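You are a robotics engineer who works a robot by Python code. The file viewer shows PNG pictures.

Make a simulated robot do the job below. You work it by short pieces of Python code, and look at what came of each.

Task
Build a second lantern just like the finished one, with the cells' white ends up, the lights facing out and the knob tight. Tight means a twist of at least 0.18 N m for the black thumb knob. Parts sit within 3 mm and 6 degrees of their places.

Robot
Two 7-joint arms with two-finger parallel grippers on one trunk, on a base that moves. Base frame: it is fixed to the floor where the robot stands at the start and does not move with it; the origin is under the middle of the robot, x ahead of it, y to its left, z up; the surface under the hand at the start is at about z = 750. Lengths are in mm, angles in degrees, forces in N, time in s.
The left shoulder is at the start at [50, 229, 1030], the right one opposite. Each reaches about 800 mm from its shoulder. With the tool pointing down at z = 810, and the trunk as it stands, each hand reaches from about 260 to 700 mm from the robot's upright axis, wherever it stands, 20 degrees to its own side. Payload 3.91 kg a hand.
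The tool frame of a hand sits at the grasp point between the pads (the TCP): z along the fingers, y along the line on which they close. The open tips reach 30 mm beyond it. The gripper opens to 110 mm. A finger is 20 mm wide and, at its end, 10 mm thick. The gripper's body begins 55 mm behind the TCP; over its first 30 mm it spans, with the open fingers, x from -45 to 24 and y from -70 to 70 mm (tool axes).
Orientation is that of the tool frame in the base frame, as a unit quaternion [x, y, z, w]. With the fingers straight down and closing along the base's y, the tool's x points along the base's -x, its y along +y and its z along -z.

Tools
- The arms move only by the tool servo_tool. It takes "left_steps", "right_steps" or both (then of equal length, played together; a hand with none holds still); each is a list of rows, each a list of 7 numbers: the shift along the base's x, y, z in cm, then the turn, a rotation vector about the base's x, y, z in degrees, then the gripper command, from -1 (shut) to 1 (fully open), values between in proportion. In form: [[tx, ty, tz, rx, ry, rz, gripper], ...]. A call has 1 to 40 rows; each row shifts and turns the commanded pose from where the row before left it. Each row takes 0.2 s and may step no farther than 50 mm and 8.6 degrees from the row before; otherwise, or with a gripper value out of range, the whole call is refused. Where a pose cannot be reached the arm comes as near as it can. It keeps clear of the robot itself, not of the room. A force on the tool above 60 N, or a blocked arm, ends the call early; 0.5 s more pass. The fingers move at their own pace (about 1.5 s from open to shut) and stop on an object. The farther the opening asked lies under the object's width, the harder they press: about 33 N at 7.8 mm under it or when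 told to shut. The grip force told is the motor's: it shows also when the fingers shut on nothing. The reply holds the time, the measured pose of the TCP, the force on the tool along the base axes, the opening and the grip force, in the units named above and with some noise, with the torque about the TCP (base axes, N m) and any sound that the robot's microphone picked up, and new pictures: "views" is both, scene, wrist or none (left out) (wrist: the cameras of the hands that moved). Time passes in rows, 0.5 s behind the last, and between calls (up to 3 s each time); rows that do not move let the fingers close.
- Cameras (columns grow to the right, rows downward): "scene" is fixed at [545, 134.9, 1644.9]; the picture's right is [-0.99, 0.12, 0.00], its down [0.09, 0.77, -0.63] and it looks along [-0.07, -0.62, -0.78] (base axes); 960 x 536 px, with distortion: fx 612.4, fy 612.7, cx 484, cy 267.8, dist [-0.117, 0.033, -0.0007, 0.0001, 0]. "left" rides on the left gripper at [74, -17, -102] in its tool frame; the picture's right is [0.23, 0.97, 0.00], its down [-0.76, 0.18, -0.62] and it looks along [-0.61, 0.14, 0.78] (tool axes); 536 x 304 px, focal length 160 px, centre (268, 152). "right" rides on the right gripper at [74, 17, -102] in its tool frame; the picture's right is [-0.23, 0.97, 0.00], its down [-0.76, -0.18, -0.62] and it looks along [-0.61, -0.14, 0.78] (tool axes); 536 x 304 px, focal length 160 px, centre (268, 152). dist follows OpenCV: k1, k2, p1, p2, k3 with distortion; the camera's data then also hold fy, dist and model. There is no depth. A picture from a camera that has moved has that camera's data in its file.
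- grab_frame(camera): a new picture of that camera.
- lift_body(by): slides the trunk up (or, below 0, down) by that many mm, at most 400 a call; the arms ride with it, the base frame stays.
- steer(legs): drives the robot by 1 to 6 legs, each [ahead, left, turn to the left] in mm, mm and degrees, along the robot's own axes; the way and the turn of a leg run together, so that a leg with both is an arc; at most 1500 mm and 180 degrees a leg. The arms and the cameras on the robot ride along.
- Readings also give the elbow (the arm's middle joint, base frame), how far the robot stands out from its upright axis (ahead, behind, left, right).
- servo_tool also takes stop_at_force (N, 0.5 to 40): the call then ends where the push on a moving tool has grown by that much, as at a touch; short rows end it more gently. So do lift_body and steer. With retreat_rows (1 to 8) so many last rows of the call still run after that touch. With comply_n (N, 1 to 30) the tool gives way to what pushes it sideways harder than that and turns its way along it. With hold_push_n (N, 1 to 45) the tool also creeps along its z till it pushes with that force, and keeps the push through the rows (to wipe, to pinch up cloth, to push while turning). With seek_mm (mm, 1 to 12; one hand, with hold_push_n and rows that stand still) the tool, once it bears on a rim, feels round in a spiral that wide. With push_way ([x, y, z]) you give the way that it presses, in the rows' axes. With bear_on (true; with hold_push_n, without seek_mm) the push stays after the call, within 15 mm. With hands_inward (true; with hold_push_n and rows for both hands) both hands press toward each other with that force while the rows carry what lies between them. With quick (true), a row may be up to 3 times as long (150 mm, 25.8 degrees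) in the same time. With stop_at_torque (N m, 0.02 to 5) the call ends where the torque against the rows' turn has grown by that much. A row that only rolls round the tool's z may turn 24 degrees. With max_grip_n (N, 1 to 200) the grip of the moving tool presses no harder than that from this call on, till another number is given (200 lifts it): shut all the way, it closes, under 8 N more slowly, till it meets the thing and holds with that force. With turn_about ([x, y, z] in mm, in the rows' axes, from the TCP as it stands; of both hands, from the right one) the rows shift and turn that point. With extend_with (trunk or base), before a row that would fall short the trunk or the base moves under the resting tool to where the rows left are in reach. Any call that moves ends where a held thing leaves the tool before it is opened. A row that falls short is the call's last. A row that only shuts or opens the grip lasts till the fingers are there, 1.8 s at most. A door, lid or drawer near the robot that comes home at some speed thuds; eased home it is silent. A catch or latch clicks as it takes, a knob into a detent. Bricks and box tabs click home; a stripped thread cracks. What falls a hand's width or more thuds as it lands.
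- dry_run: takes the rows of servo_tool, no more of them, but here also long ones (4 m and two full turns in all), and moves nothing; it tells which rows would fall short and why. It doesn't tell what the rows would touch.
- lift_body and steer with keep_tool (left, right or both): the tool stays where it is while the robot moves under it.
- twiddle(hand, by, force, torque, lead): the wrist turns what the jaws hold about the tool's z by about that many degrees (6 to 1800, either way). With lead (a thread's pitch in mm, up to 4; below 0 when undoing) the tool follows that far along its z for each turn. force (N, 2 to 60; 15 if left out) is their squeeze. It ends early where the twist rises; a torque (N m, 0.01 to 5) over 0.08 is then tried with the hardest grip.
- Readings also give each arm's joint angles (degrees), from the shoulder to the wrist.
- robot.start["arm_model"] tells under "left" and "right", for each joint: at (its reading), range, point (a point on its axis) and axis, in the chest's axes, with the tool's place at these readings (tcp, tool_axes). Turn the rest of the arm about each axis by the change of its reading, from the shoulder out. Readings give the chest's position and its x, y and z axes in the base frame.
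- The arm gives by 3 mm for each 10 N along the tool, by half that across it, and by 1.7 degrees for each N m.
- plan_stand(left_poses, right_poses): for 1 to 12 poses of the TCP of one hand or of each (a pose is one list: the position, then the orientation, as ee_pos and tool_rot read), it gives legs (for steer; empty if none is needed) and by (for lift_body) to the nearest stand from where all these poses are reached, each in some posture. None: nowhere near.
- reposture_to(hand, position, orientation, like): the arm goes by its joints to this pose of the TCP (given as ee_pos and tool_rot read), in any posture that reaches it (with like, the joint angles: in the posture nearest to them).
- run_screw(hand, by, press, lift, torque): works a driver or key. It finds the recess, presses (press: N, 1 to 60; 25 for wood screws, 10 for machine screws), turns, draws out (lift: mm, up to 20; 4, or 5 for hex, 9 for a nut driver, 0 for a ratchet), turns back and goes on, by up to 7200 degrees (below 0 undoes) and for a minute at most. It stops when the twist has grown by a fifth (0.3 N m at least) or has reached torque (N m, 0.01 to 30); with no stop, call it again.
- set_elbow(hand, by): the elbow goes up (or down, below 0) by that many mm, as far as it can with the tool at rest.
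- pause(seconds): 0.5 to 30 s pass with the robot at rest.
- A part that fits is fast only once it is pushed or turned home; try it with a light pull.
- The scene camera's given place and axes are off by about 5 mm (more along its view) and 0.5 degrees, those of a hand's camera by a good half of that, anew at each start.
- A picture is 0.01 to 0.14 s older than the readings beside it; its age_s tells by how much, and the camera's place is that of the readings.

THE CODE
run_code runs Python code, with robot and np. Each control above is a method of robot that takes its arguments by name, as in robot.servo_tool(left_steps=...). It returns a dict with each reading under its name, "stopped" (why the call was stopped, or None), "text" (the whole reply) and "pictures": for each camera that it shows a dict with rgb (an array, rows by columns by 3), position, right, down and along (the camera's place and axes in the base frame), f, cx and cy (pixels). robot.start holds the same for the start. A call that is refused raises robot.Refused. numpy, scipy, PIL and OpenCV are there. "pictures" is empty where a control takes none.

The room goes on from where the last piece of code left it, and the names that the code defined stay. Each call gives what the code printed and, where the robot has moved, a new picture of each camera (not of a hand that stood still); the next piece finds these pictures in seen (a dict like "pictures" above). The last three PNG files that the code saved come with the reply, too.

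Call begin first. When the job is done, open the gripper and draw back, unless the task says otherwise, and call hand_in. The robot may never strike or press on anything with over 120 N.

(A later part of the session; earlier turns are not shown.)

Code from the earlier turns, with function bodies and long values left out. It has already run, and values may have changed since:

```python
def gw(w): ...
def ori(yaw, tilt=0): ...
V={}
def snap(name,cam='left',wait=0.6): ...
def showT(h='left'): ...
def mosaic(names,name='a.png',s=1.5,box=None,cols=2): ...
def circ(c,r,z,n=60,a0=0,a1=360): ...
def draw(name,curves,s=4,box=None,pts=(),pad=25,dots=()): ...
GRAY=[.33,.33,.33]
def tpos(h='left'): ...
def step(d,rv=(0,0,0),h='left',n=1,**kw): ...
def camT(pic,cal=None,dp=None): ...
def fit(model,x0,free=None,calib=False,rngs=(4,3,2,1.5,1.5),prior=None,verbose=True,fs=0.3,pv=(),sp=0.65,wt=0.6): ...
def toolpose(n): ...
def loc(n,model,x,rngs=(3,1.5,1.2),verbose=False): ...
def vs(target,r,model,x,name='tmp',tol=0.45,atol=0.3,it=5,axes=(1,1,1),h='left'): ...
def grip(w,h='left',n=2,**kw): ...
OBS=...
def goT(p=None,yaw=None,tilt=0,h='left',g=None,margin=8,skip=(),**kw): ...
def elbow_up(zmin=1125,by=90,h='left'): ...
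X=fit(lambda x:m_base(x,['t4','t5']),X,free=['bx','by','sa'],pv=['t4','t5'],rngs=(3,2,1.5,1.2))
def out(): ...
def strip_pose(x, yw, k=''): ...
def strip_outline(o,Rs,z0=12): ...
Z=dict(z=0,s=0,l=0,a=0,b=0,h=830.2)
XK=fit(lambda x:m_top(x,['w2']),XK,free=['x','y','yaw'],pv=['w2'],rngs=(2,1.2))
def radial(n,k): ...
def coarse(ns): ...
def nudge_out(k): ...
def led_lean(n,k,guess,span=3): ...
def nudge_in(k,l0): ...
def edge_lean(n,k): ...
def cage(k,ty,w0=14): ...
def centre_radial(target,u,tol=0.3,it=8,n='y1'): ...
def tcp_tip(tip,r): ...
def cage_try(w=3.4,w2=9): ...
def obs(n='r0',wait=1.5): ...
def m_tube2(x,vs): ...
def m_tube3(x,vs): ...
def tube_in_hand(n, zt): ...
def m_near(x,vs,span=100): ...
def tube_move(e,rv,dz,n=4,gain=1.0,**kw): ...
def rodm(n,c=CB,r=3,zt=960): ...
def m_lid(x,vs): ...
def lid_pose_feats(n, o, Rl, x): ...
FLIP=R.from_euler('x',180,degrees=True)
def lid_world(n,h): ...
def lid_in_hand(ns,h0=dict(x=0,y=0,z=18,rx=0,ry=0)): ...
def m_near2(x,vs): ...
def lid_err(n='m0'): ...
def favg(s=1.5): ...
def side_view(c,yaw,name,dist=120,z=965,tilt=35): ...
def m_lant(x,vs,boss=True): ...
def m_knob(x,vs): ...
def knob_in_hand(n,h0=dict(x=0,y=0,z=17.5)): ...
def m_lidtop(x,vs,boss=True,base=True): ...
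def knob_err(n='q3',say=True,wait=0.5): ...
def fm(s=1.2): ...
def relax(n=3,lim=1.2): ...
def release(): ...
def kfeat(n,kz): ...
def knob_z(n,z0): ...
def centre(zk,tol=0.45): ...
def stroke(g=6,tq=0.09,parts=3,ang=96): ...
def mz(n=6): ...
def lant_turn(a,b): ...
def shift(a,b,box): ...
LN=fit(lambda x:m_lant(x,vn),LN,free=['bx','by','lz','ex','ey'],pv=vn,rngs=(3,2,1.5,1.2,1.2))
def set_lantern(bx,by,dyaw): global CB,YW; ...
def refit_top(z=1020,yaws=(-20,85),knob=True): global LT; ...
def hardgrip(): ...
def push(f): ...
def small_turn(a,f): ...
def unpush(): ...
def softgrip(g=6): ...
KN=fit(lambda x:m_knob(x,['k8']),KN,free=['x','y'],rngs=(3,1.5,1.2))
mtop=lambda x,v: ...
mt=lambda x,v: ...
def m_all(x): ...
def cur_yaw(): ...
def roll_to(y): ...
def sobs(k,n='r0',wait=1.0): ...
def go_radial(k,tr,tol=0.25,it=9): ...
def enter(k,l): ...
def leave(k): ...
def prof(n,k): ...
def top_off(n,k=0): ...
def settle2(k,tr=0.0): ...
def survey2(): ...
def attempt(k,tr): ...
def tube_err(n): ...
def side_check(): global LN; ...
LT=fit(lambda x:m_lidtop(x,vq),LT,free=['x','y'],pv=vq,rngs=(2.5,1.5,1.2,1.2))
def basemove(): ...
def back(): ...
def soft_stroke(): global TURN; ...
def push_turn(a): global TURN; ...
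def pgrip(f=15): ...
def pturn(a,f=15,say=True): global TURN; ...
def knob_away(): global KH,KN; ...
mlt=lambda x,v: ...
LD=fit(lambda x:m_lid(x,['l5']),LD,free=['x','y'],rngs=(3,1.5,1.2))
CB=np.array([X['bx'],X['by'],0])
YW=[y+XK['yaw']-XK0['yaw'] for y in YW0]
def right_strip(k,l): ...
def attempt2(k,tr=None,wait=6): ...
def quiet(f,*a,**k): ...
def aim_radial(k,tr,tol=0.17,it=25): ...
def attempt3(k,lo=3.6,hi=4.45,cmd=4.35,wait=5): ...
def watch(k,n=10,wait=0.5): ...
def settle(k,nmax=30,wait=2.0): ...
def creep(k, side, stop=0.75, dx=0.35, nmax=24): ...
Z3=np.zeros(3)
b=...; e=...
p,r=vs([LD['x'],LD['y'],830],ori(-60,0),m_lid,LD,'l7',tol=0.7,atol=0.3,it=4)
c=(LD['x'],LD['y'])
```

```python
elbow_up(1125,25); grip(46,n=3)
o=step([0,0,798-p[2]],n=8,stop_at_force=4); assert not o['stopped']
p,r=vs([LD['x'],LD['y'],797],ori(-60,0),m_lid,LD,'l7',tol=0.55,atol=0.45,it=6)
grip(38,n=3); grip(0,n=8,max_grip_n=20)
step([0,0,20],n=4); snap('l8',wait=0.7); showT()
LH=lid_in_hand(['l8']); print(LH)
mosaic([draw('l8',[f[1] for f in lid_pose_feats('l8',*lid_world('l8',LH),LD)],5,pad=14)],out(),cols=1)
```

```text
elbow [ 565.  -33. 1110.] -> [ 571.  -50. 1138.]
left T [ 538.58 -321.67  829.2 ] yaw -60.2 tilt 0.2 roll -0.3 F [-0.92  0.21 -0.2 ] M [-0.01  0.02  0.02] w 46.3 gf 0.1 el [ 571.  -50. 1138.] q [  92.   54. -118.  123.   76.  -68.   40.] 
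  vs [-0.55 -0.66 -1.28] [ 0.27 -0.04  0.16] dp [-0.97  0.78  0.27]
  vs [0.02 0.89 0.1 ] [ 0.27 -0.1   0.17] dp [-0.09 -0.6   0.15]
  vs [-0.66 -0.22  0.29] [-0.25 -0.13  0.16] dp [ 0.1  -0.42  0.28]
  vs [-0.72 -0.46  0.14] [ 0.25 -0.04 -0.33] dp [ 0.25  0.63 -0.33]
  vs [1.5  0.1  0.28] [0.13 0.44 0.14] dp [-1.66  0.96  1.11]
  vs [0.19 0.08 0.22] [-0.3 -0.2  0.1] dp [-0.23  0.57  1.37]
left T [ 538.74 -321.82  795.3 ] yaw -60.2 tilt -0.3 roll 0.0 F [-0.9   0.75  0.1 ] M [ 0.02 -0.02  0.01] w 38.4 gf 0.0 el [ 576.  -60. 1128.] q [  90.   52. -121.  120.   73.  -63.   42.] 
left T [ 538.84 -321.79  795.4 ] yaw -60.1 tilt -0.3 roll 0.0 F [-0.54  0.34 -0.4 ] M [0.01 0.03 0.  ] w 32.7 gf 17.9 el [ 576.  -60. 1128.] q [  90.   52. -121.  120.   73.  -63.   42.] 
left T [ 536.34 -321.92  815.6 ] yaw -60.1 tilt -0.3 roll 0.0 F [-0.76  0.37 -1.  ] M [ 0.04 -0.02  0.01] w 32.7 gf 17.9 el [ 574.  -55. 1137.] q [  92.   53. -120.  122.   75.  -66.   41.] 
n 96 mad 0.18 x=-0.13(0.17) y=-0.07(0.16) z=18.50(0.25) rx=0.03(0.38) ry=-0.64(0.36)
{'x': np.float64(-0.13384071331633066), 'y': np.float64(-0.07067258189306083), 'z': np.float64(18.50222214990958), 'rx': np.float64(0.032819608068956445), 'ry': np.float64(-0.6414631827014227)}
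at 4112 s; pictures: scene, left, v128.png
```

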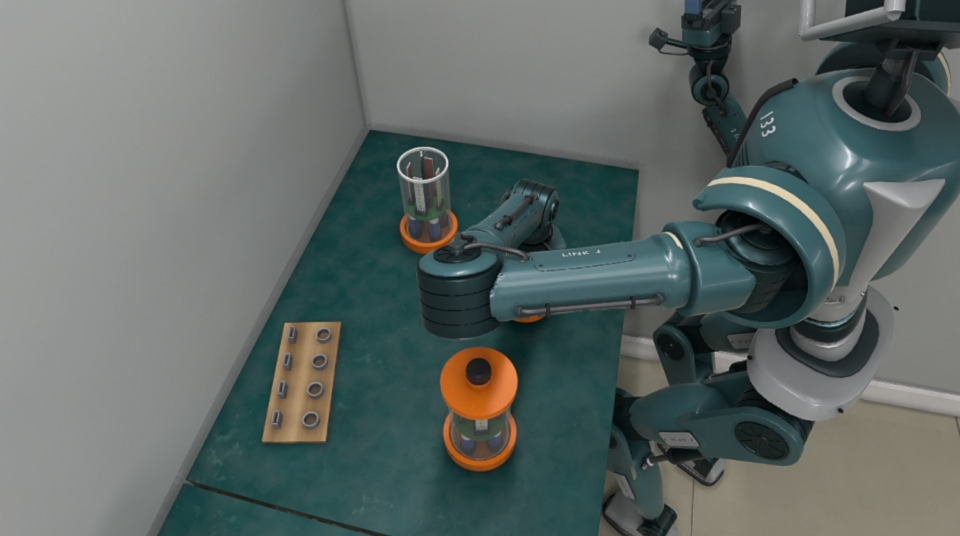

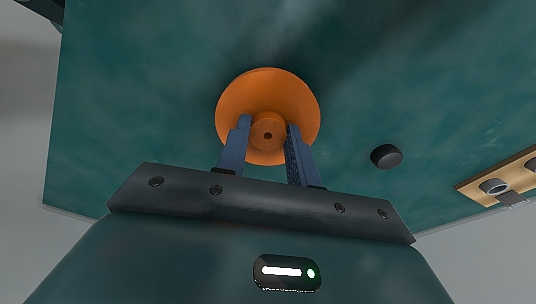

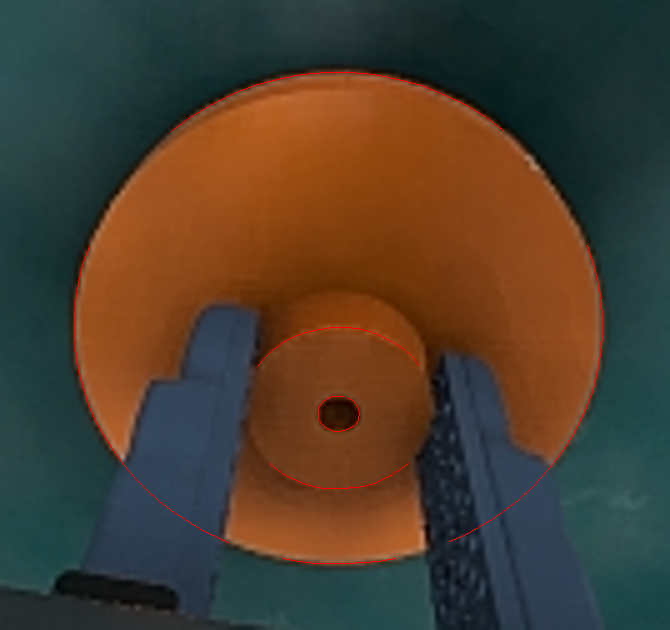

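```python
goT([545,-330,900],-60,0); goT([570,-380,1040],-60,0); goT([CB[0],CB[1],1035],-60,0,skip=('rod',))
e,rv,o=lid_err()
def lid_move(e,rv,dz,n=3,gain=0.8,turn=True,**kw):
    rv=np.array(rv)*(turn and np.linalg.norm(rv)>0.3)*gain
    db=np.cross(np.radians(rv),[0,0,-35.0])
    return step(np.array([e[0]*gain,e[1]*gain,dz])-db,rv,n=n,**kw)
lid_move(e,rv,968-o[2],n=5); e,rv,o=lid_err()
lid_move(e,rv,962-o[2]); e,rv,o=lid_err()
for i in range(3):
    if np.linalg.norm(rv)<0.35: break
    lid_move(e,rv,-1.1 if o[2]>960 else 1.1); e,rv,o=lid_err()
snap('SR','scene')
```

```text
left T [ 544.72 -329.8   901.7 ] yaw -59.8 tilt -0.2 roll -0.1 F [-0.33  0.63 -0.4 ] M [-0.01  0.04  0.  ] w 32.7 gf 17.4 el [ 565.  -41. 1170.] q [ 101.   56. -113.  125.   88.  -76.   38.] 
left T [ 573.83 -379.36 1040.6 ] yaw -59.8 tilt -0.2 roll -0.1 F [ 0.48 -0.15 -1.8 ] M [ 0.02 -0.    0.03] w 32.7 gf 18.2 el [ 567.  -80. 1228.] q [ 114.   47. -103.  111.  107.  -89.   32.] 
left T [ 747.89 -451.59 1033.6 ] yaw -59.8 tilt 0.3 roll 0.2 F [ 1.01  0.46 -1.2 ] M [-0.   -0.02  0.03] w 32.7 gf 18.4 el [ 583. -202. 1209.] q [ 105.   25. -103.   57.  105.  -91.    0.] 
skirt z 987.5 err [1.18 1.94] raw [ 0.81 -0.1 ] tilt fix [ 0.86  0.57 -0.  ] dp [ 0.2  1.8 -0.2] F [-0.7 -0.5 -0.7]
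skirt z 970.6 err [0.59 1.61] raw [-0.08  0.32] tilt fix [ 0.34  0.45 -0.  ] dp [ 0.1 -0.4  0. ] F [ 0.5  0.4 -1.1]
skirt z 961.6 err [-0.09 -0.24] raw [-1.1  -1.62] tilt fix [-0.1  -0.08  0.  ] dp [-0.5 -0.6 -0.3] F [ 0.   0.  -0.5]
at 4121 s; pictures: scene, left
```

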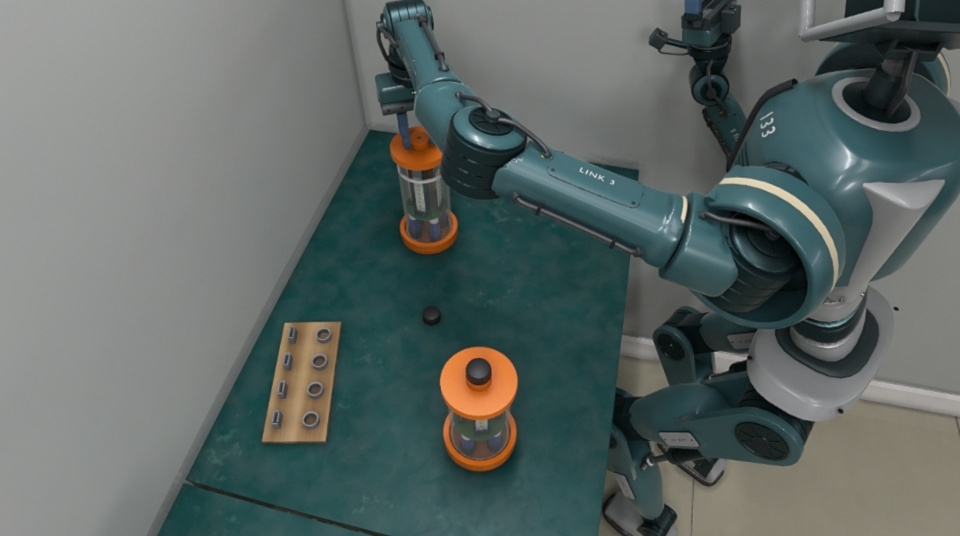

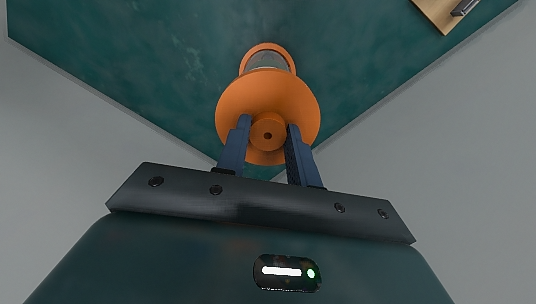

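```python
lid_move(e,rv,956-o[2],turn=False); e,rv,o=lid_err()
for i in range(6):
    if np.linalg.norm(e)<0.45: break
    lid_move(e,rv,-1.1 if o[2]>956 else 1.1,turn=False,gain=0.7); e,rv,o=lid_err()
grip(0,n=3,max_grip_n=6)
o_=step([e[0]*0.5,e[1]*0.5,-5],n=12,stop_at_force=2); print(o_['stopped']); e,rv,o=lid_err(); print(fm(1.0),basemove())
```

```text
skirt z 956.1 err [ 0.35 -0.76] raw [-0.23 -2.27] tilt fix [ 0.07 -0.1   0.  ] dp [-0.  -0.5  0.2] F [ 0.3 -0.4 -0.4]
skirt z 955.5 err [-0.85  0.16] raw [-3.07 -1.14] tilt fix [ 0.03 -0.18  0.  ] dp [-0.3 -1.   0.1] F [ 1.2 -0.6 -0.7]
skirt z 955.9 err [1.29 0.62] raw [ 1.32 -0.67] tilt fix [-0.03 -0.13  0.  ] dp [-0.4  0.3  0.1] F [-0.   0.1 -0.6]
skirt z 956.7 err [1.35 0.29] raw [-0.61 -0.6 ] tilt fix [ 0.08 -0.09  0.  ] dp [-0.6  0.6  0.1] F [-0.8 -0.2 -0.7]
skirt z 955.9 err [-0.48 -1.08] raw [-1.13 -1.84] tilt fix [-0.04 -0.07  0.  ] dp [-1.4 -1.  -0.2] F [-0.4  0.3 -0.2]
skirt z 955.9 err [-1.04  0.39] raw [-2.17 -1.89] tilt fix [-0.07 -0.07  0.  ] dp [ 0.1 -0.1  0.3] F [-0.9  0.1 -0.5]
skirt z 956.4 err [-0.62  0.38] raw [-1.93 -1.06] tilt fix [-0.03 -0.21  0.  ] dp [ 1.5 -0.   0.1] F [ 0.4  0.  -0.2]
left T [ 749.4  -451.06 1002.2 ] yaw -60.3 tilt -0.8 roll 0.1 F [ 0.38  0.13 -0.7 ] M [-0.01  0.02  0.02] w 32.8 gf 8.2 el [ 586. -200. 1193.] q [ 102.   25. -103.   57.  103.  -90.    0.] 
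None
skirt z 954.5 err [ 0.21 -0.52] raw [-0.57 -3.13] tilt fix [-0.04 -0.22  0.  ] dp [ 0.2 -1.  -0.2] F [-0.3 -0.5 -0.2]
(array([ 0.1, -0.1, -0.6]), array([ 0.02, -0.02,  0.01])) ring [0.01 0.01] turn -0.1 strips [-0.  0.]
at 4135 s; pictures: scene, left
```

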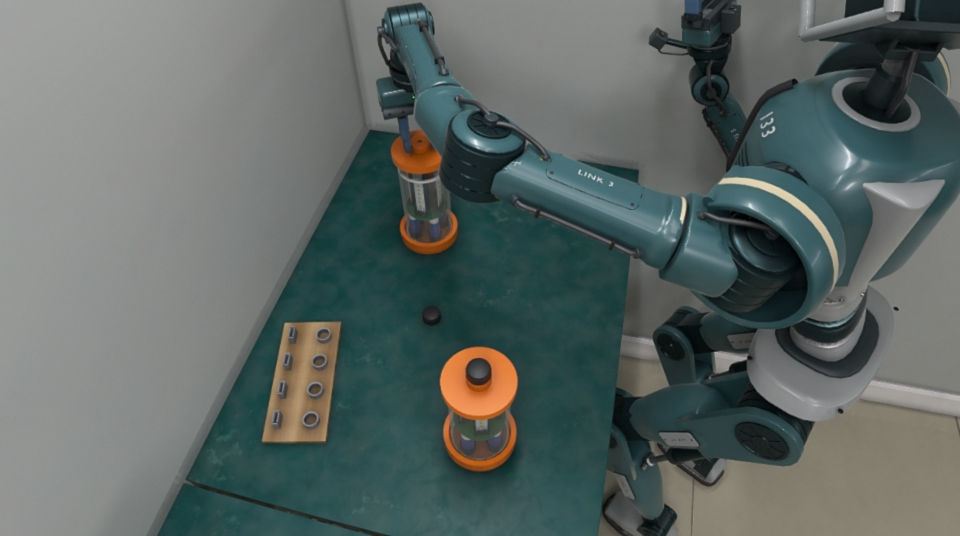

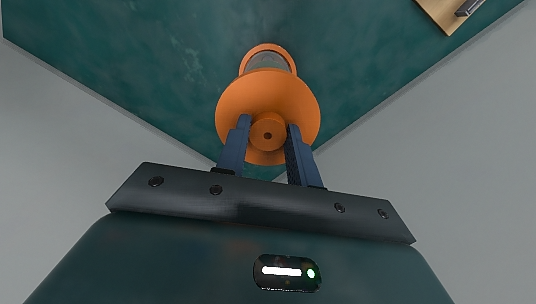

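```python
o_=step([e[0]*0.6,e[1]*0.6,-4],n=5,stop_at_force=2); print(o_['stopped']); e,rv,o=lid_err(); print(fm(1.0),basemove())
```

```text
None
skirt z 949.5 err [0.1  0.58] raw [0.49 0.21] tilt fix [-0.1  -0.16  0.  ] dp [-0.4 -0.9  0. ] F [ 0.6  0.4 -1.1]
(array([ 0.2,  0.1, -0.6]), array([ 0.  ,  0.  , -0.01])) ring [0.   0.03] turn -0.0 strips [-0.01 -0.02]
at 4138 s; pictures: scene, left
```

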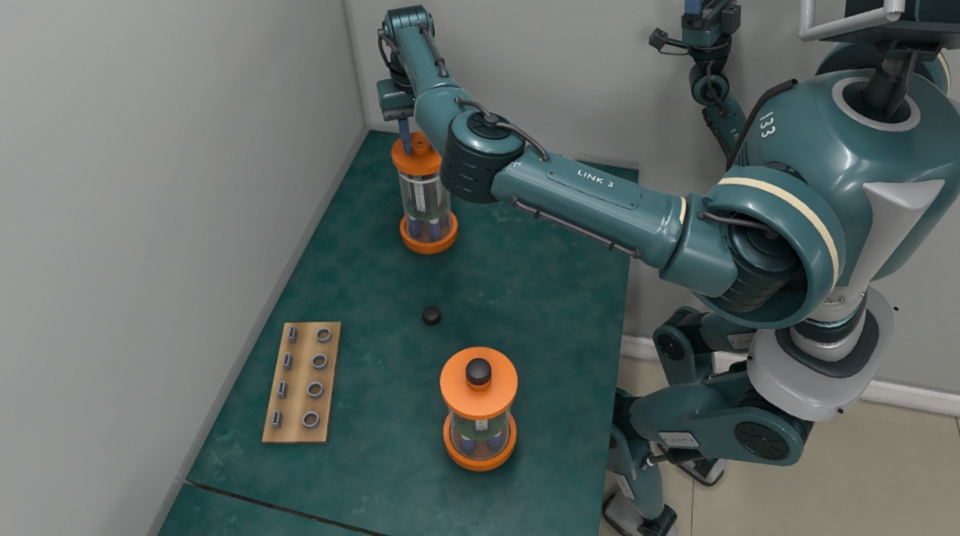

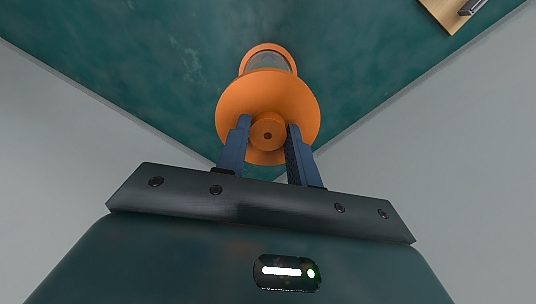

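```python
for tz in (938,927):
    F,M=fm(0.6); Fl=F[:2]*(np.hypot(*F[:2])>0.8)
    o_=step([*(e*0.5+np.clip(Fl*0.12,-0.4,0.4)),tz-o[2]],n=9); e,rv,o=lid_err(); print(fm(0.8),basemove())
```

```text
skirt z 937.2 err [0.54 0.09] raw [-0.88 -1.33] tilt fix [-0.14 -0.1   0.  ] dp [-0.7 -0.3  0.1] F [-0.2  3.  -0.2]
(array([-0.2,  2.7, -1. ]), array([0.07, 0.  , 0.01])) ring [0.02 0.02] turn -0.1 strips [-0.   -0.01]
skirt z 928.3 err [ 0.19 -0.3 ] raw [-0.46  0.19] tilt fix [-0.04 -0.19  0.  ] dp [-1.2  0.5  0. ] F [-0.9  3.5  0.9]
(array([-1. ,  2.9,  0.1]), array([ 0.03,  0.  , -0.03])) ring [0.05 0.01] turn -0.1 strips [-0.03  0.05]
at 4146 s; pictures: scene, left
```

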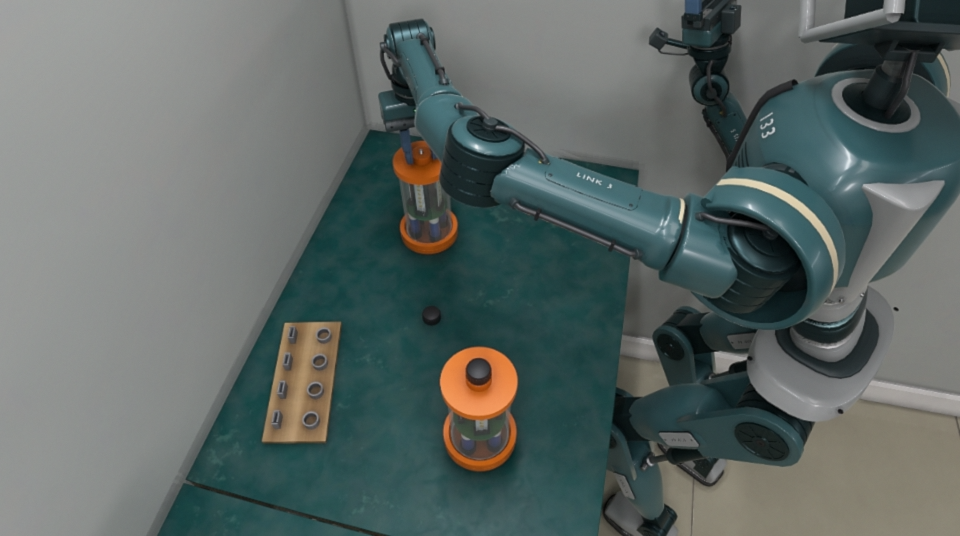

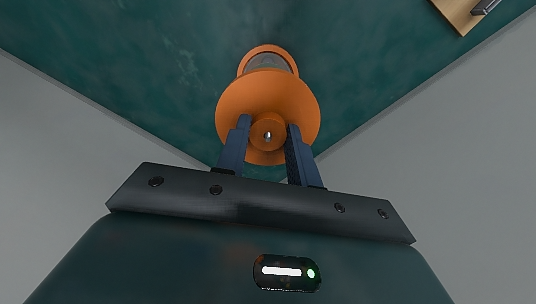

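```python
o_=step([-0.25,0.8,-3.3],n=8); e,rv,o=lid_err(); F,M=fm(0.8); print(F,M,basemove())
for i in range(3):
    if o[2]<924.0 and F[2]>0.0: break
    Fl=F[:2]*(np.hypot(*F[:2])>0.8)
    o_=step([*(np.clip(Fl*0.2,-0.6,0.6)),-max(1.1,o[2]-923.6)],n=4); e,rv,o=lid_err(); F,M=fm(0.8); print(F,M,basemove())
```

```text
skirt z 926.0 err [ 0.25 -0.58] raw [-0.4 -1.8] tilt fix [ 0.01 -0.15  0.  ] dp [-0.3  0.1 -0.1] F [-0.2 -0.7 -0.4]
[ 0.  -0.1 -0.6] [-0.01  0.03 -0.01] ring [-0.01 -0.02] turn 0.1 strips [0.04 0.11]
skirt z 923.4 err [ 0.06 -0.6 ] raw [-1.   -1.59] tilt fix [ 0.07 -0.08  0.  ] dp [ 1.  -0.   0.2] F [-1.2  0.1  1.4]
[-0.7  0.1  1.3] [-0.02 -0.1   0.01] ring [0.02 0.03] turn 0.0 strips [0.04 0.23]
at 4152 s; pictures: scene, left
```

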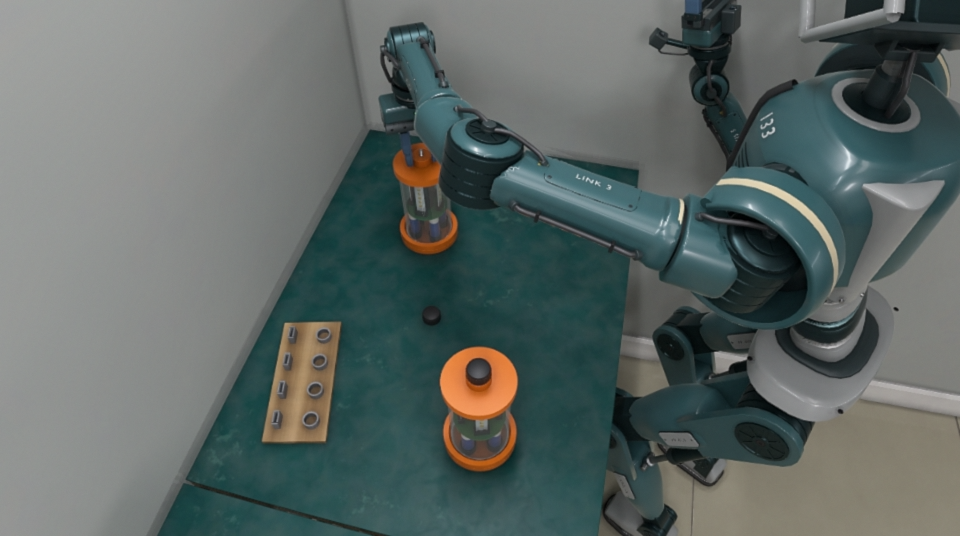

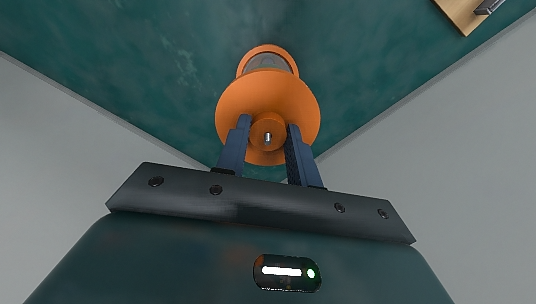

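```python
grip(0,n=4,max_grip_n=2); grip(50,n=8)
step([0,0,20],n=4); step([0,0,40],n=5); grip(50,n=1,max_grip_n=200)
OBS['tube']=(CB[0],CB[1],51,937); OBS['boss']=(CB[0],CB[1],17,951); print(OBS.keys())
side_check(); print(LN)
```

```text
left T [ 749.36 -450.34  967.  ] yaw -60.3 tilt -0.7 roll -0.0 F [-0.57  0.12  1.9 ] M [ 0.01 -0.04  0.02] w 33.1 gf 4.0 el [ 584. -202. 1181.] q [  99.   26. -105.   58.  103.  -86.    0.] 
left T [ 749.98 -450.01  968.1 ] yaw -60.3 tilt -0.6 roll 0.1 F [0.18 0.7  0.3 ] M [ 0.01 -0.01  0.05] w 50.2 gf 0.0 el [ 587. -199. 1180.] q [  99.   26. -105.   58.  103.  -86.    0.] 
left T [ 749.43 -451.16 1026.3 ] yaw -60.3 tilt -0.7 roll -0.0 F [-1.05  0.27  0.  ] M [-0.    0.03  0.  ] w 50.2 gf 0.1 el [ 581. -207. 1207.] q [ 104.   24. -104.   56.  106.  -91.   -1.] 
dict_keys(['fin', 'finknob', 'rod', 'base', 'tube', 'boss'])
left T [ 684.55 -387.52  982.1 ] yaw -45.1 tilt 21.9 roll 0.3 F [ 1.39 -0.04  1.1 ] M [-0.02  0.02  0.02] w 100.4 gf 0.1 el [ 563.  -46. 1190.] q [ 106.   54. -107.  107.   84.  -66.   39.] 
left T [ 710.05 -350.2   919.2 ] yaw -68.3 tilt 35.0 roll -0.2 F [0.59 0.74 0.4 ] M [ 0.01  0.01 -0.01] w 100.4 gf 0.1 el [ 539.   15. 1145.] q [  94.   67. -107.  105.   89.  -42.   -2.] 
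left T [ 646.54 -406.66  921.7 ] yaw -23.9 tilt 35.0 roll 0.1 F [ 0.51 -0.25 -0.1 ] M [-0.01  0.02 -0.02] w 100.4 gf 0.1 el [ 579.  -75. 1142.] q [  93.   50. -106.  120.   49.  -72.   86.] 
  elbow [ 581.  -71. 1143.] -> [ 577.  -92. 1201.]
n 374 mad 0.10 lz=921.38(0.54) ex=0.34(0.37) ey=-0.08(0.35)
dp {'n0': [-0.0, -0.3, -0.7], 'n1': [0.2, 1.4, -1.6], 'n2': [-0.3, -0.8, -0.3]}
{'bx': np.float64(748.445556528362), 'by': np.float64(-451.88923319256605), 'bz': 773.5, 'z0': 751.9, 'ex': np.float64(0.3399961853513081), 'ey': np.float64(-0.07867717490249794), 'lz': np.float64(921.3773640508206), 'h1': 12.8, 'r': 49.8}
at 4166 s; pictures: scene, left, v129.png
```

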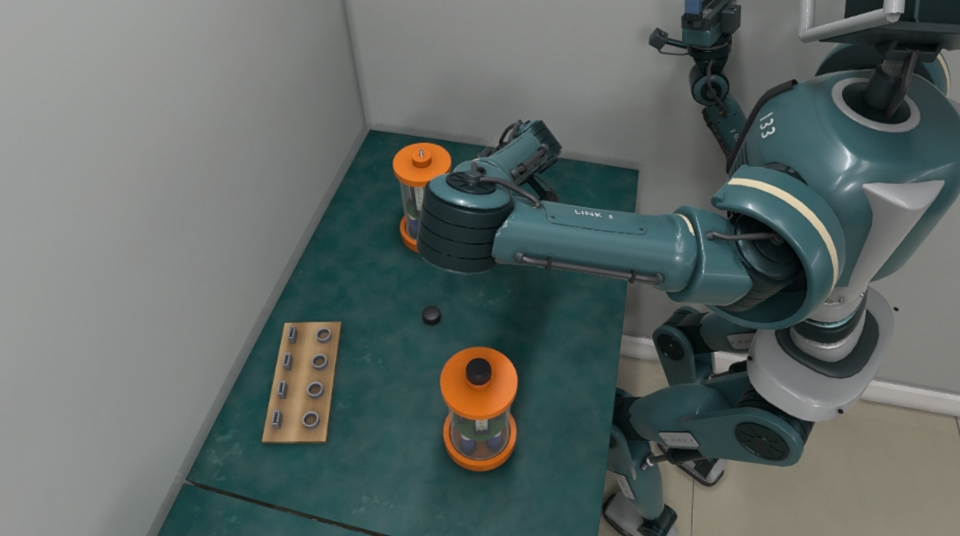

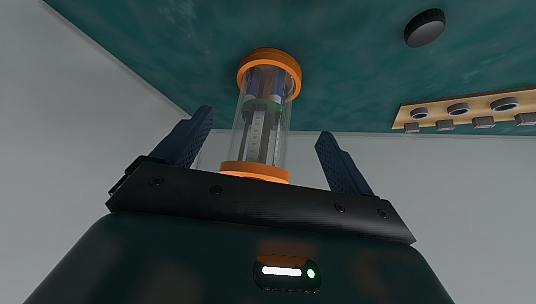

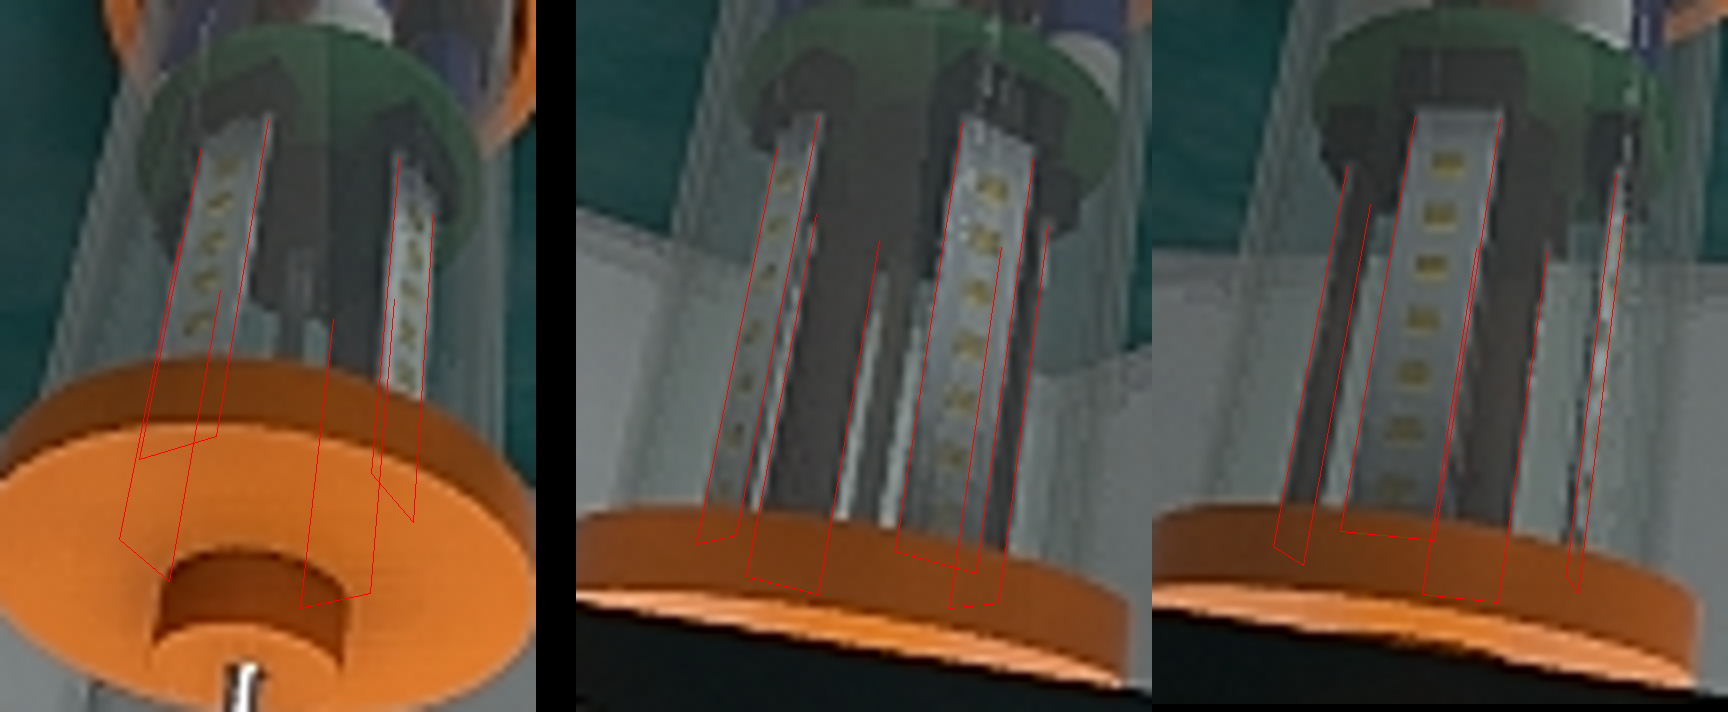

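```python
goT([630,-370,1000],-10,10,g=gw(50)); goT([KN['x'],KN['y'],950],10,0,g=gw(50)); elbow_up(1165,40)
goT([KN['x'],KN['y'],815],10,0,g=gw(46))
p,r=vs([KN['x'],KN['y'],815],ori(10,0),m_knob,KN,'k7',tol=0.8,atol=0.5,it=3); showT()
c=(KN['x'],KN['y'])
mosaic([draw('k7',[circ(c,KN['rt'],752+KN['h'],40),circ(c,KN['r'],752,40)],9,pad=14)],out(),cols=1)
```

```text
left T [ 629.92 -370.1  1000.  ] yaw -10.0 tilt 9.9 roll 0.1 F [ 0.   -0.32 -0.3 ] M [-0.    0.03  0.01] w 50.0 gf 0.1 el [ 561.  -69. 1236.] q [ 118.   48. -116.  111.   96.  -77.   79.] 
left T [ 689.96 -261.66  947.3 ] yaw 10.2 tilt -0.3 roll -0.3 F [-0.41 -0.04 -0.7 ] M [ 0.01 -0.04  0.05] w 50.0 gf 0.0 el [ 540.   -5. 1196.] q [ 113.   62. -120.  100.   99.  -78.   74.] 
left T [ 689.97 -260.18  815.8 ] yaw 9.8 tilt 0.0 roll 0.0 F [ 0.13 -0.06  0.8 ] M [-0.01  0.02 -0.01] w 46.1 gf 0.0 el [ 563.  -27. 1148.] q [  96.   58. -124.   95.   91.  -62.   75.] 
  vs [ 0.28  0.06 -2.32] [0.09 0.12 0.23] dp [0.62 0.82 0.74]
  vs [ 0.36 -0.93  0.83] [0.03 0.07 0.14] dp [0.3  0.52 0.81]
  vs [ 0.34 -0.92  0.08] [0.07 0.19 0.16] dp [-1.5   1.85  0.64]
  vs [ 0.26 -0.96  0.28] [0.07 0.19 0.15] dp [-1.37  1.78  0.54]
left T [ 689.59 -258.19  813.5 ] yaw 9.8 tilt 0.1 roll -0.1 F [0.34 0.54 0.1 ] M [-0.02 -0.04  0.01] w 46.1 gf 0.0 el [ 564.  -30. 1148.] q [  96.   58. -124.   95.   91.  -61.   75.]
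at 4173 s; pictures: scene, left, v130.png
```

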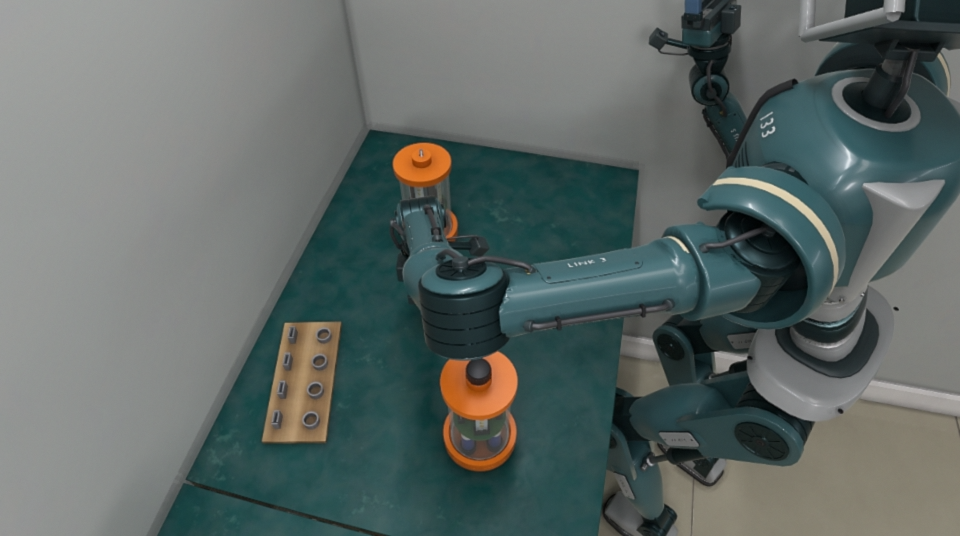

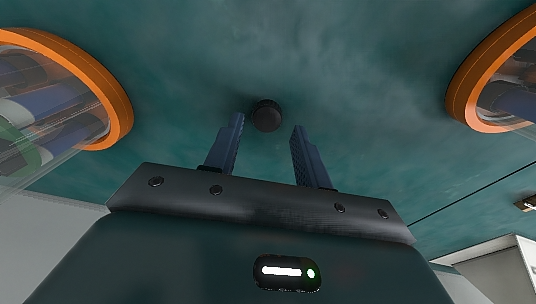

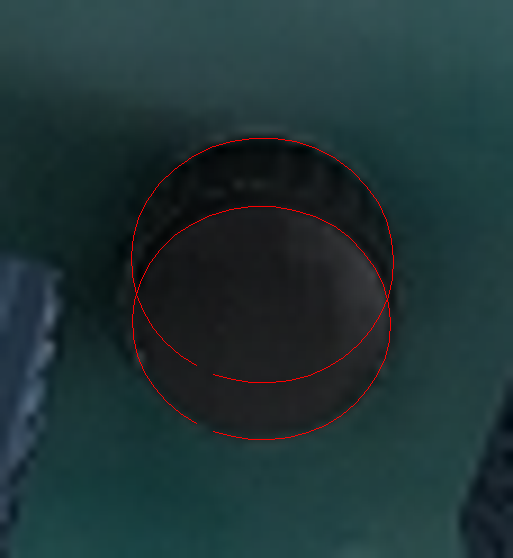

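```python
o_=step([0.2,-0.7,786.3-p[2]],n=7,stop_at_force=4); assert not o_['stopped']
for i in range(10):
    snap('k8'); h,F=quiet(knob_in_hand,'k8'); p,r=toolpose('k8'); print({k:round(float(v),2) for k,v in h.items()},np.round(tpos(),1))
    if abs(h['x'])<0.22 and abs(h['y'])<0.9 and 17<h['z']<18.8: break
    dz=17.9-h['z']; dz=dz if abs(dz)>1.0 else np.sign(dz)*1.0
    d=r.apply([h['x']*0.7,h['y']*0.7,0]); step([d[0],d[1],dz],n=2)
mosaic([draw('k8',[f[1] for f in F],9,pad=14)],out(),cols=1)
```

```text
{'x': -0.65, 'y': 1.18, 'z': 18.06} [ 688.5 -260.6  788.3]
{'x': -0.1, 'y': 1.17, 'z': 18.23} [ 689.9 -261.2  785. ]
{'x': -0.67, 'y': 0.1, 'z': 18.01} [ 689.2 -259.9  784.2]
{'x': -1.15, 'y': 0.12, 'z': 17.56} [ 688.5 -259.9  784.1]
{'x': 0.32, 'y': 0.01, 'z': 17.85} [ 689.8 -260.5  784. ]
{'x': 0.77, 'y': -0.3, 'z': 18.21} [ 689.2 -259.1  786.1]
{'x': -0.65, 'y': -0.22, 'z': 17.96} [ 687.9 -259.6  784.3]
{'x': 0.08, 'y': -0.17, 'z': 17.63} [ 689.9 -258.   783.6]
at 4184 s; pictures: scene, left, v131.png
```

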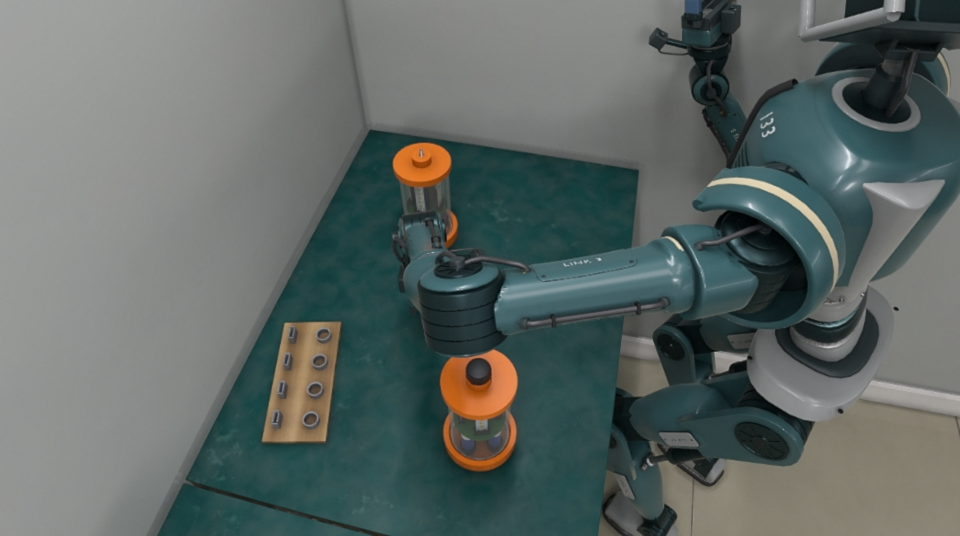

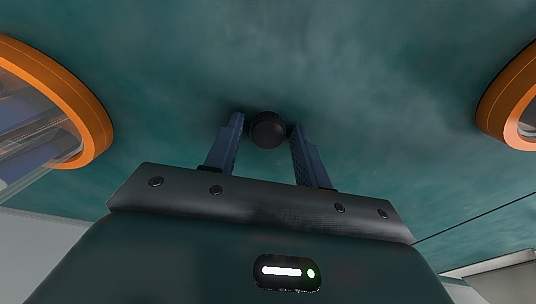

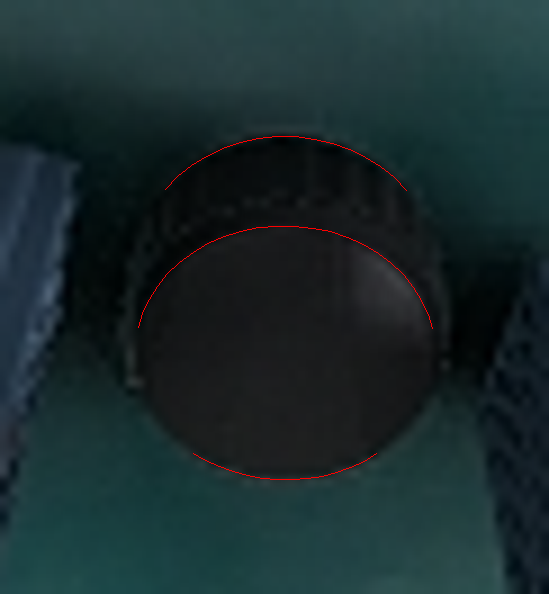

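```python
def knob_xy(n,z):
    p,r=toolpose(n); Rl=r*FLIP
    def m(h):
        o=p+r.apply([h['x'],h['y'],h['z']]); W=lambda P:Rl.apply(P)+o; cam=Rl.inv().apply(camT(V[n])['position']-o); a=np.degrees(np.arctan2(cam[1],cam[0])); c=(0,0); rt=KN['rt']
        return [([n],W(circ(c,rt,0,14,a+140,a+220)),W(circ(c,rt-2,0,14,a+140,a+220)),GRAY,0,4,False),
                ([n],W(circ(c,rt,0,24,a-75,a+75)),W(circ(c,rt-2,0,24,a-75,a+75)),GRAY,1,4,False),
                ([n],W(circ(c,KN['r'],-KN['h'],16,a-50,a+50)),W(circ(c,KN['r']-2,-KN['h'],16,a-50,a+50)),(0,1,0),-1,4,False)]
    h=quiet(fit,m,dict(x=0,y=0,z=z),free=['x','y'],rngs=(2.5,1.5,1.2,1.2)); return h,m(h)
zc=783.7; offs=[0]*6
step([0,0,2.6],n=2); zc+=2.6
for i in range(12):
    offs.append(tpos()[2]-zc); zt=zc+np.mean(offs)
    snap('k8'); h,F=knob_xy('k8',zt-768.2); p,r=toolpose('k8'); print({k:round(float(v),2) for k,v in h.items()},np.round(tpos(),1),round(zt,2))
    if abs(h['x'])<0.22 and abs(h['y'])<0.9 and 785.2<zt<787: break
    dz=1.0 if zt<786 else -1.0
    d=r.apply([h['x']*0.7,h['y']*0.7,0]); step([d[0],d[1],dz],n=2); zc+=dz
mosaic([draw('k8',[f[1] for f in F],9,pad=14)],out(),cols=1)
```

```text
{'x': 0.54, 'y': -0.31, 'z': 18.03} [ 690.3 -259.9  785.6] 786.23
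{'x': 0.5, 'y': -0.28, 'z': 17.08} [ 689.1 -259.9  785.6] 785.28
{'x': 0.15, 'y': -0.15, 'z': 18.01} [ 689.1 -259.9  785.7] 786.21
at 4188 s; pictures: scene, v132.png
```

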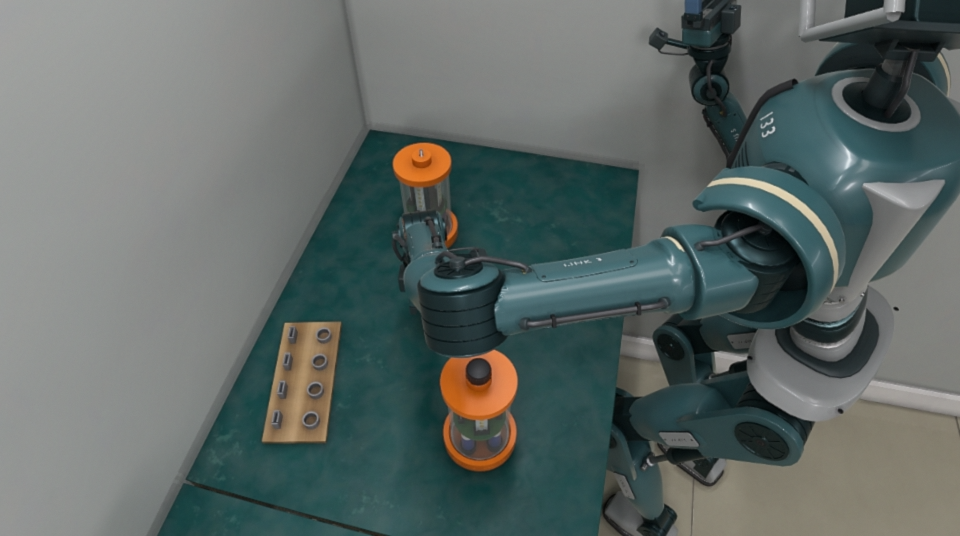

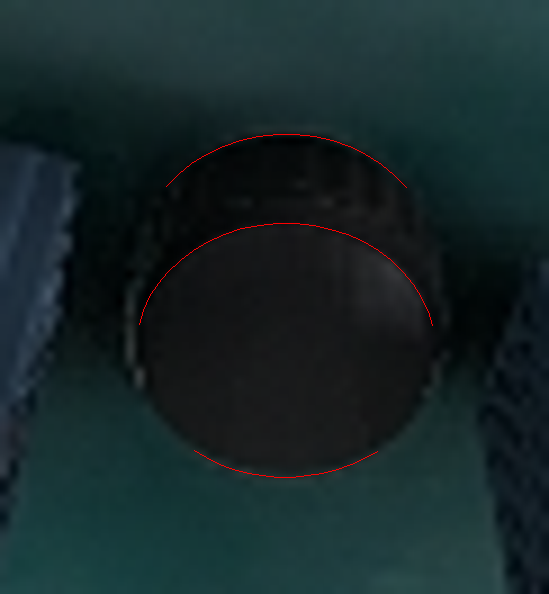

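```python
grip(37,n=3); grip(0,n=8,max_grip_n=12)
step([0,0,25],n=4); snap('k9',wait=0.6); h,F=knob_in_hand('k9'); showT()
goT([KN['x'],KN['y'],1040],10,0); goT([CB[0],CB[1],1040],10,0,skip=('rod',))
vq=[]
for i,y in enumerate((-40,20,85)):
    goT([CB[0],CB[1],1018],y,0,skip=('rod',),say=False); snap('q%d'%i); vq.append('q%d'%i)
def m(x):
    X['bx'],X['by']=x['bx'],x['by']; return m_lidtop(x,vq,boss=False)
X0=(X['bx'],X['by']); LT0=dict(LT)
x=dict(LT,bx=X['bx'],by=X['by'],x=X['bx'],y=X['by'])
x=fit(m,x,free=['x','y','bx','by'],pv=vq,rngs=(2.5,1.5,1.2,1.2)); print(x, X0, LT0)
X['bx'],X['by']=X0
mosaic([draw(n,[f[1] for f in m_lidtop(x,[n],boss=False)],4,pad=10) for n in vq],out(),cols=3); showT()
```

```text
left T [ 689.11 -259.84  785.7 ] yaw 9.8 tilt 0.1 roll -0.1 F [0.82 0.39 0.  ] M [ 0.02  0.01 -0.01] w 36.9 gf 0.2 el [ 566.  -35. 1136.] q [  92.   56. -124.   92.   90.  -58.   76.] 
left T [ 689.11 -259.84  785.7 ] yaw 9.8 tilt 0.1 roll -0.1 F [ 0.04 -0.41 -0.1 ] M [ 0.01  0.01 -0.05] w 31.3 gf 10.5 el [ 566.  -35. 1136.] q [  92.   56. -124.   92.   90.  -58.   75.] 
n 52 mad 0.27 x=0.12(0.31) y=-0.08(0.21) z=18.07(0.54)
left T [ 688.81 -261.11  812.1 ] yaw 9.8 tilt 0.1 roll -0.1 F [-0.06 -0.13 -0.8 ] M [-0.03  0.01 -0.01] w 31.3 gf 10.3 el [ 558.  -26. 1142.] q [  95.   58. -122.   95.   90.  -62.   76.] 
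left T [ 688.42 -258.18 1040.1 ] yaw 10.4 tilt 0.1 roll 0.2 F [0.22 0.29 0.7 ] M [ 0.02 -0.    0.01] w 31.3 gf 9.1 el [ 536.    4. 1213.] q [ 120.   62. -112.   99.  104.  -92.   74.] 
left T [ 747.97 -453.04 1040.6 ] yaw 9.9 tilt -0.1 roll 0.1 F [-0.57  0.12  0.  ] M [-0.01 -0.   -0.03] w 31.3 gf 10.0 el [ 573. -204. 1223.] q [ 108.   24. -109.   56.  110.  -90.   69.] 
n 365 mad 0.16 x=748.66(0.38) y=-451.52(0.38) bx=748.66(0.40) by=-451.10(0.40)
dp {'q0': [0.2, 0.4, -0.3], 'q1': [-1.1, 0.1, -0.4], 'q2': [0.8, -0.4, -0.6]}
{'x': np.float64(748.6618961605052), 'y': np.float64(-451.5158542742129), 'z1': np.float64(934.7253072650155), 'z2': np.float64(948.3436644285553), 'r': 49.8, 'br': 16.7, 'bx': np.float64(748.6630374840333), 'by': np.float64(-451.09828254445006)} (np.float64(748.445556528362), np.float64(-451.88923319256605)) {'x': np.float64(748.8857459690523), 'y': np.float64(-451.5177192917332), 'z1': np.float64(934.7253072650155), 'z2': np.float64(948.3436644285553), 'r': 49.8, 'br': 16.7}
left T [ 746.39 -450.63 1018.  ] yaw 84.6 tilt 0.1 roll 0.2 F [ 0.45 -0.69 -0.3 ] M [ 0.03  0.03 -0.03] w 31.3 gf 9.5 el [ 575. -206. 1223.] q [ 109.   23. -116.   57.  114.  -85.  143.]
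at 4206 s; pictures: scene, left, v133.png
```

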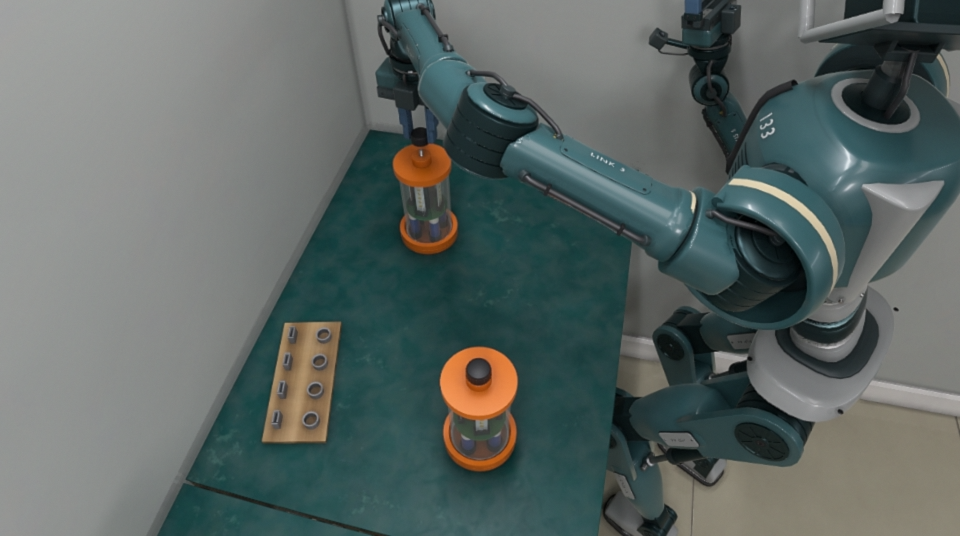

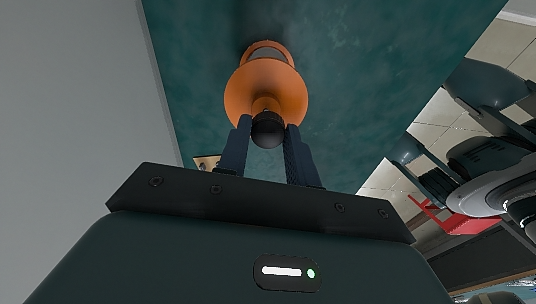

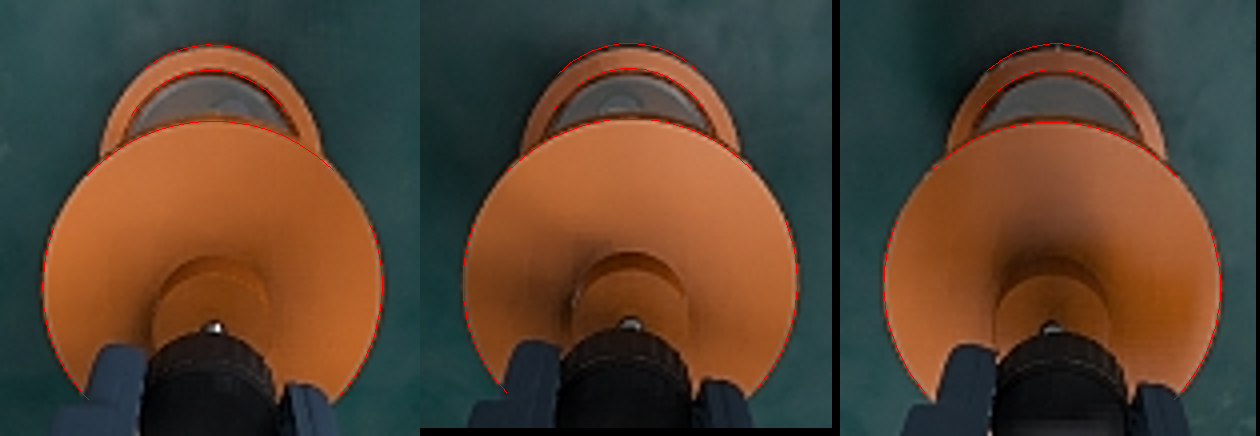

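```python
LT.update(x=CB[0]+0.05,y=CB[1]-0.25)
e,rv,b=knob_err()
step([e[0]*0.8,e[1]*0.8,968-b[2]],rv*(np.linalg.norm(rv)>0.25),n=4); e,rv,b=knob_err()
for i in range(10):
    if np.linalg.norm(e)<0.4 and np.linalg.norm(rv)<0.35 and b[2]<965.5: break
    dz=964.2-b[2]; dz=dz if abs(dz)>1.2 else (1.2 if dz>0 else -1.2)
    step([e[0]*0.7,e[1]*0.7,dz],rv*(np.linalg.norm(rv)>0.33),n=2); e,rv,b=knob_err()
snap('SR','scene')
```

```text
yaw 85 bottom z 984.2 err [2.17 0.12] tilt fix [-0.18 -0.06] F [-0.3  0.6 -0.4]
yaw 85 bottom z 968.1 err [0.28 0.68] tilt fix [-0.29 -0.11] F [-0.2  0.   0.2]
yaw 85 bottom z 964.5 err [ 0.4  -0.33] tilt fix [-0.23 -0.18] F [-0.2  0.2 -0.3]
yaw 85 bottom z 962.4 err [-0.02  0.97] tilt fix [-0.21 -0.14] F [-0.5  0.3 -0.8]
yaw 85 bottom z 964.6 err [-0.24  0.46] tilt fix [-0.12 -0.11] F [-0.7 -0.7  0. ]
yaw 85 bottom z 964.5 err [-0.96 -0.65] tilt fix [-0.18 -0.05] F [ 1.1 -1.2 -0.4]
yaw 85 bottom z 962.8 err [-0.03 -0.33] tilt fix [-0.09 -0.11] F [0.7 0.8 0.7]
at 4214 s; pictures: scene, left
```

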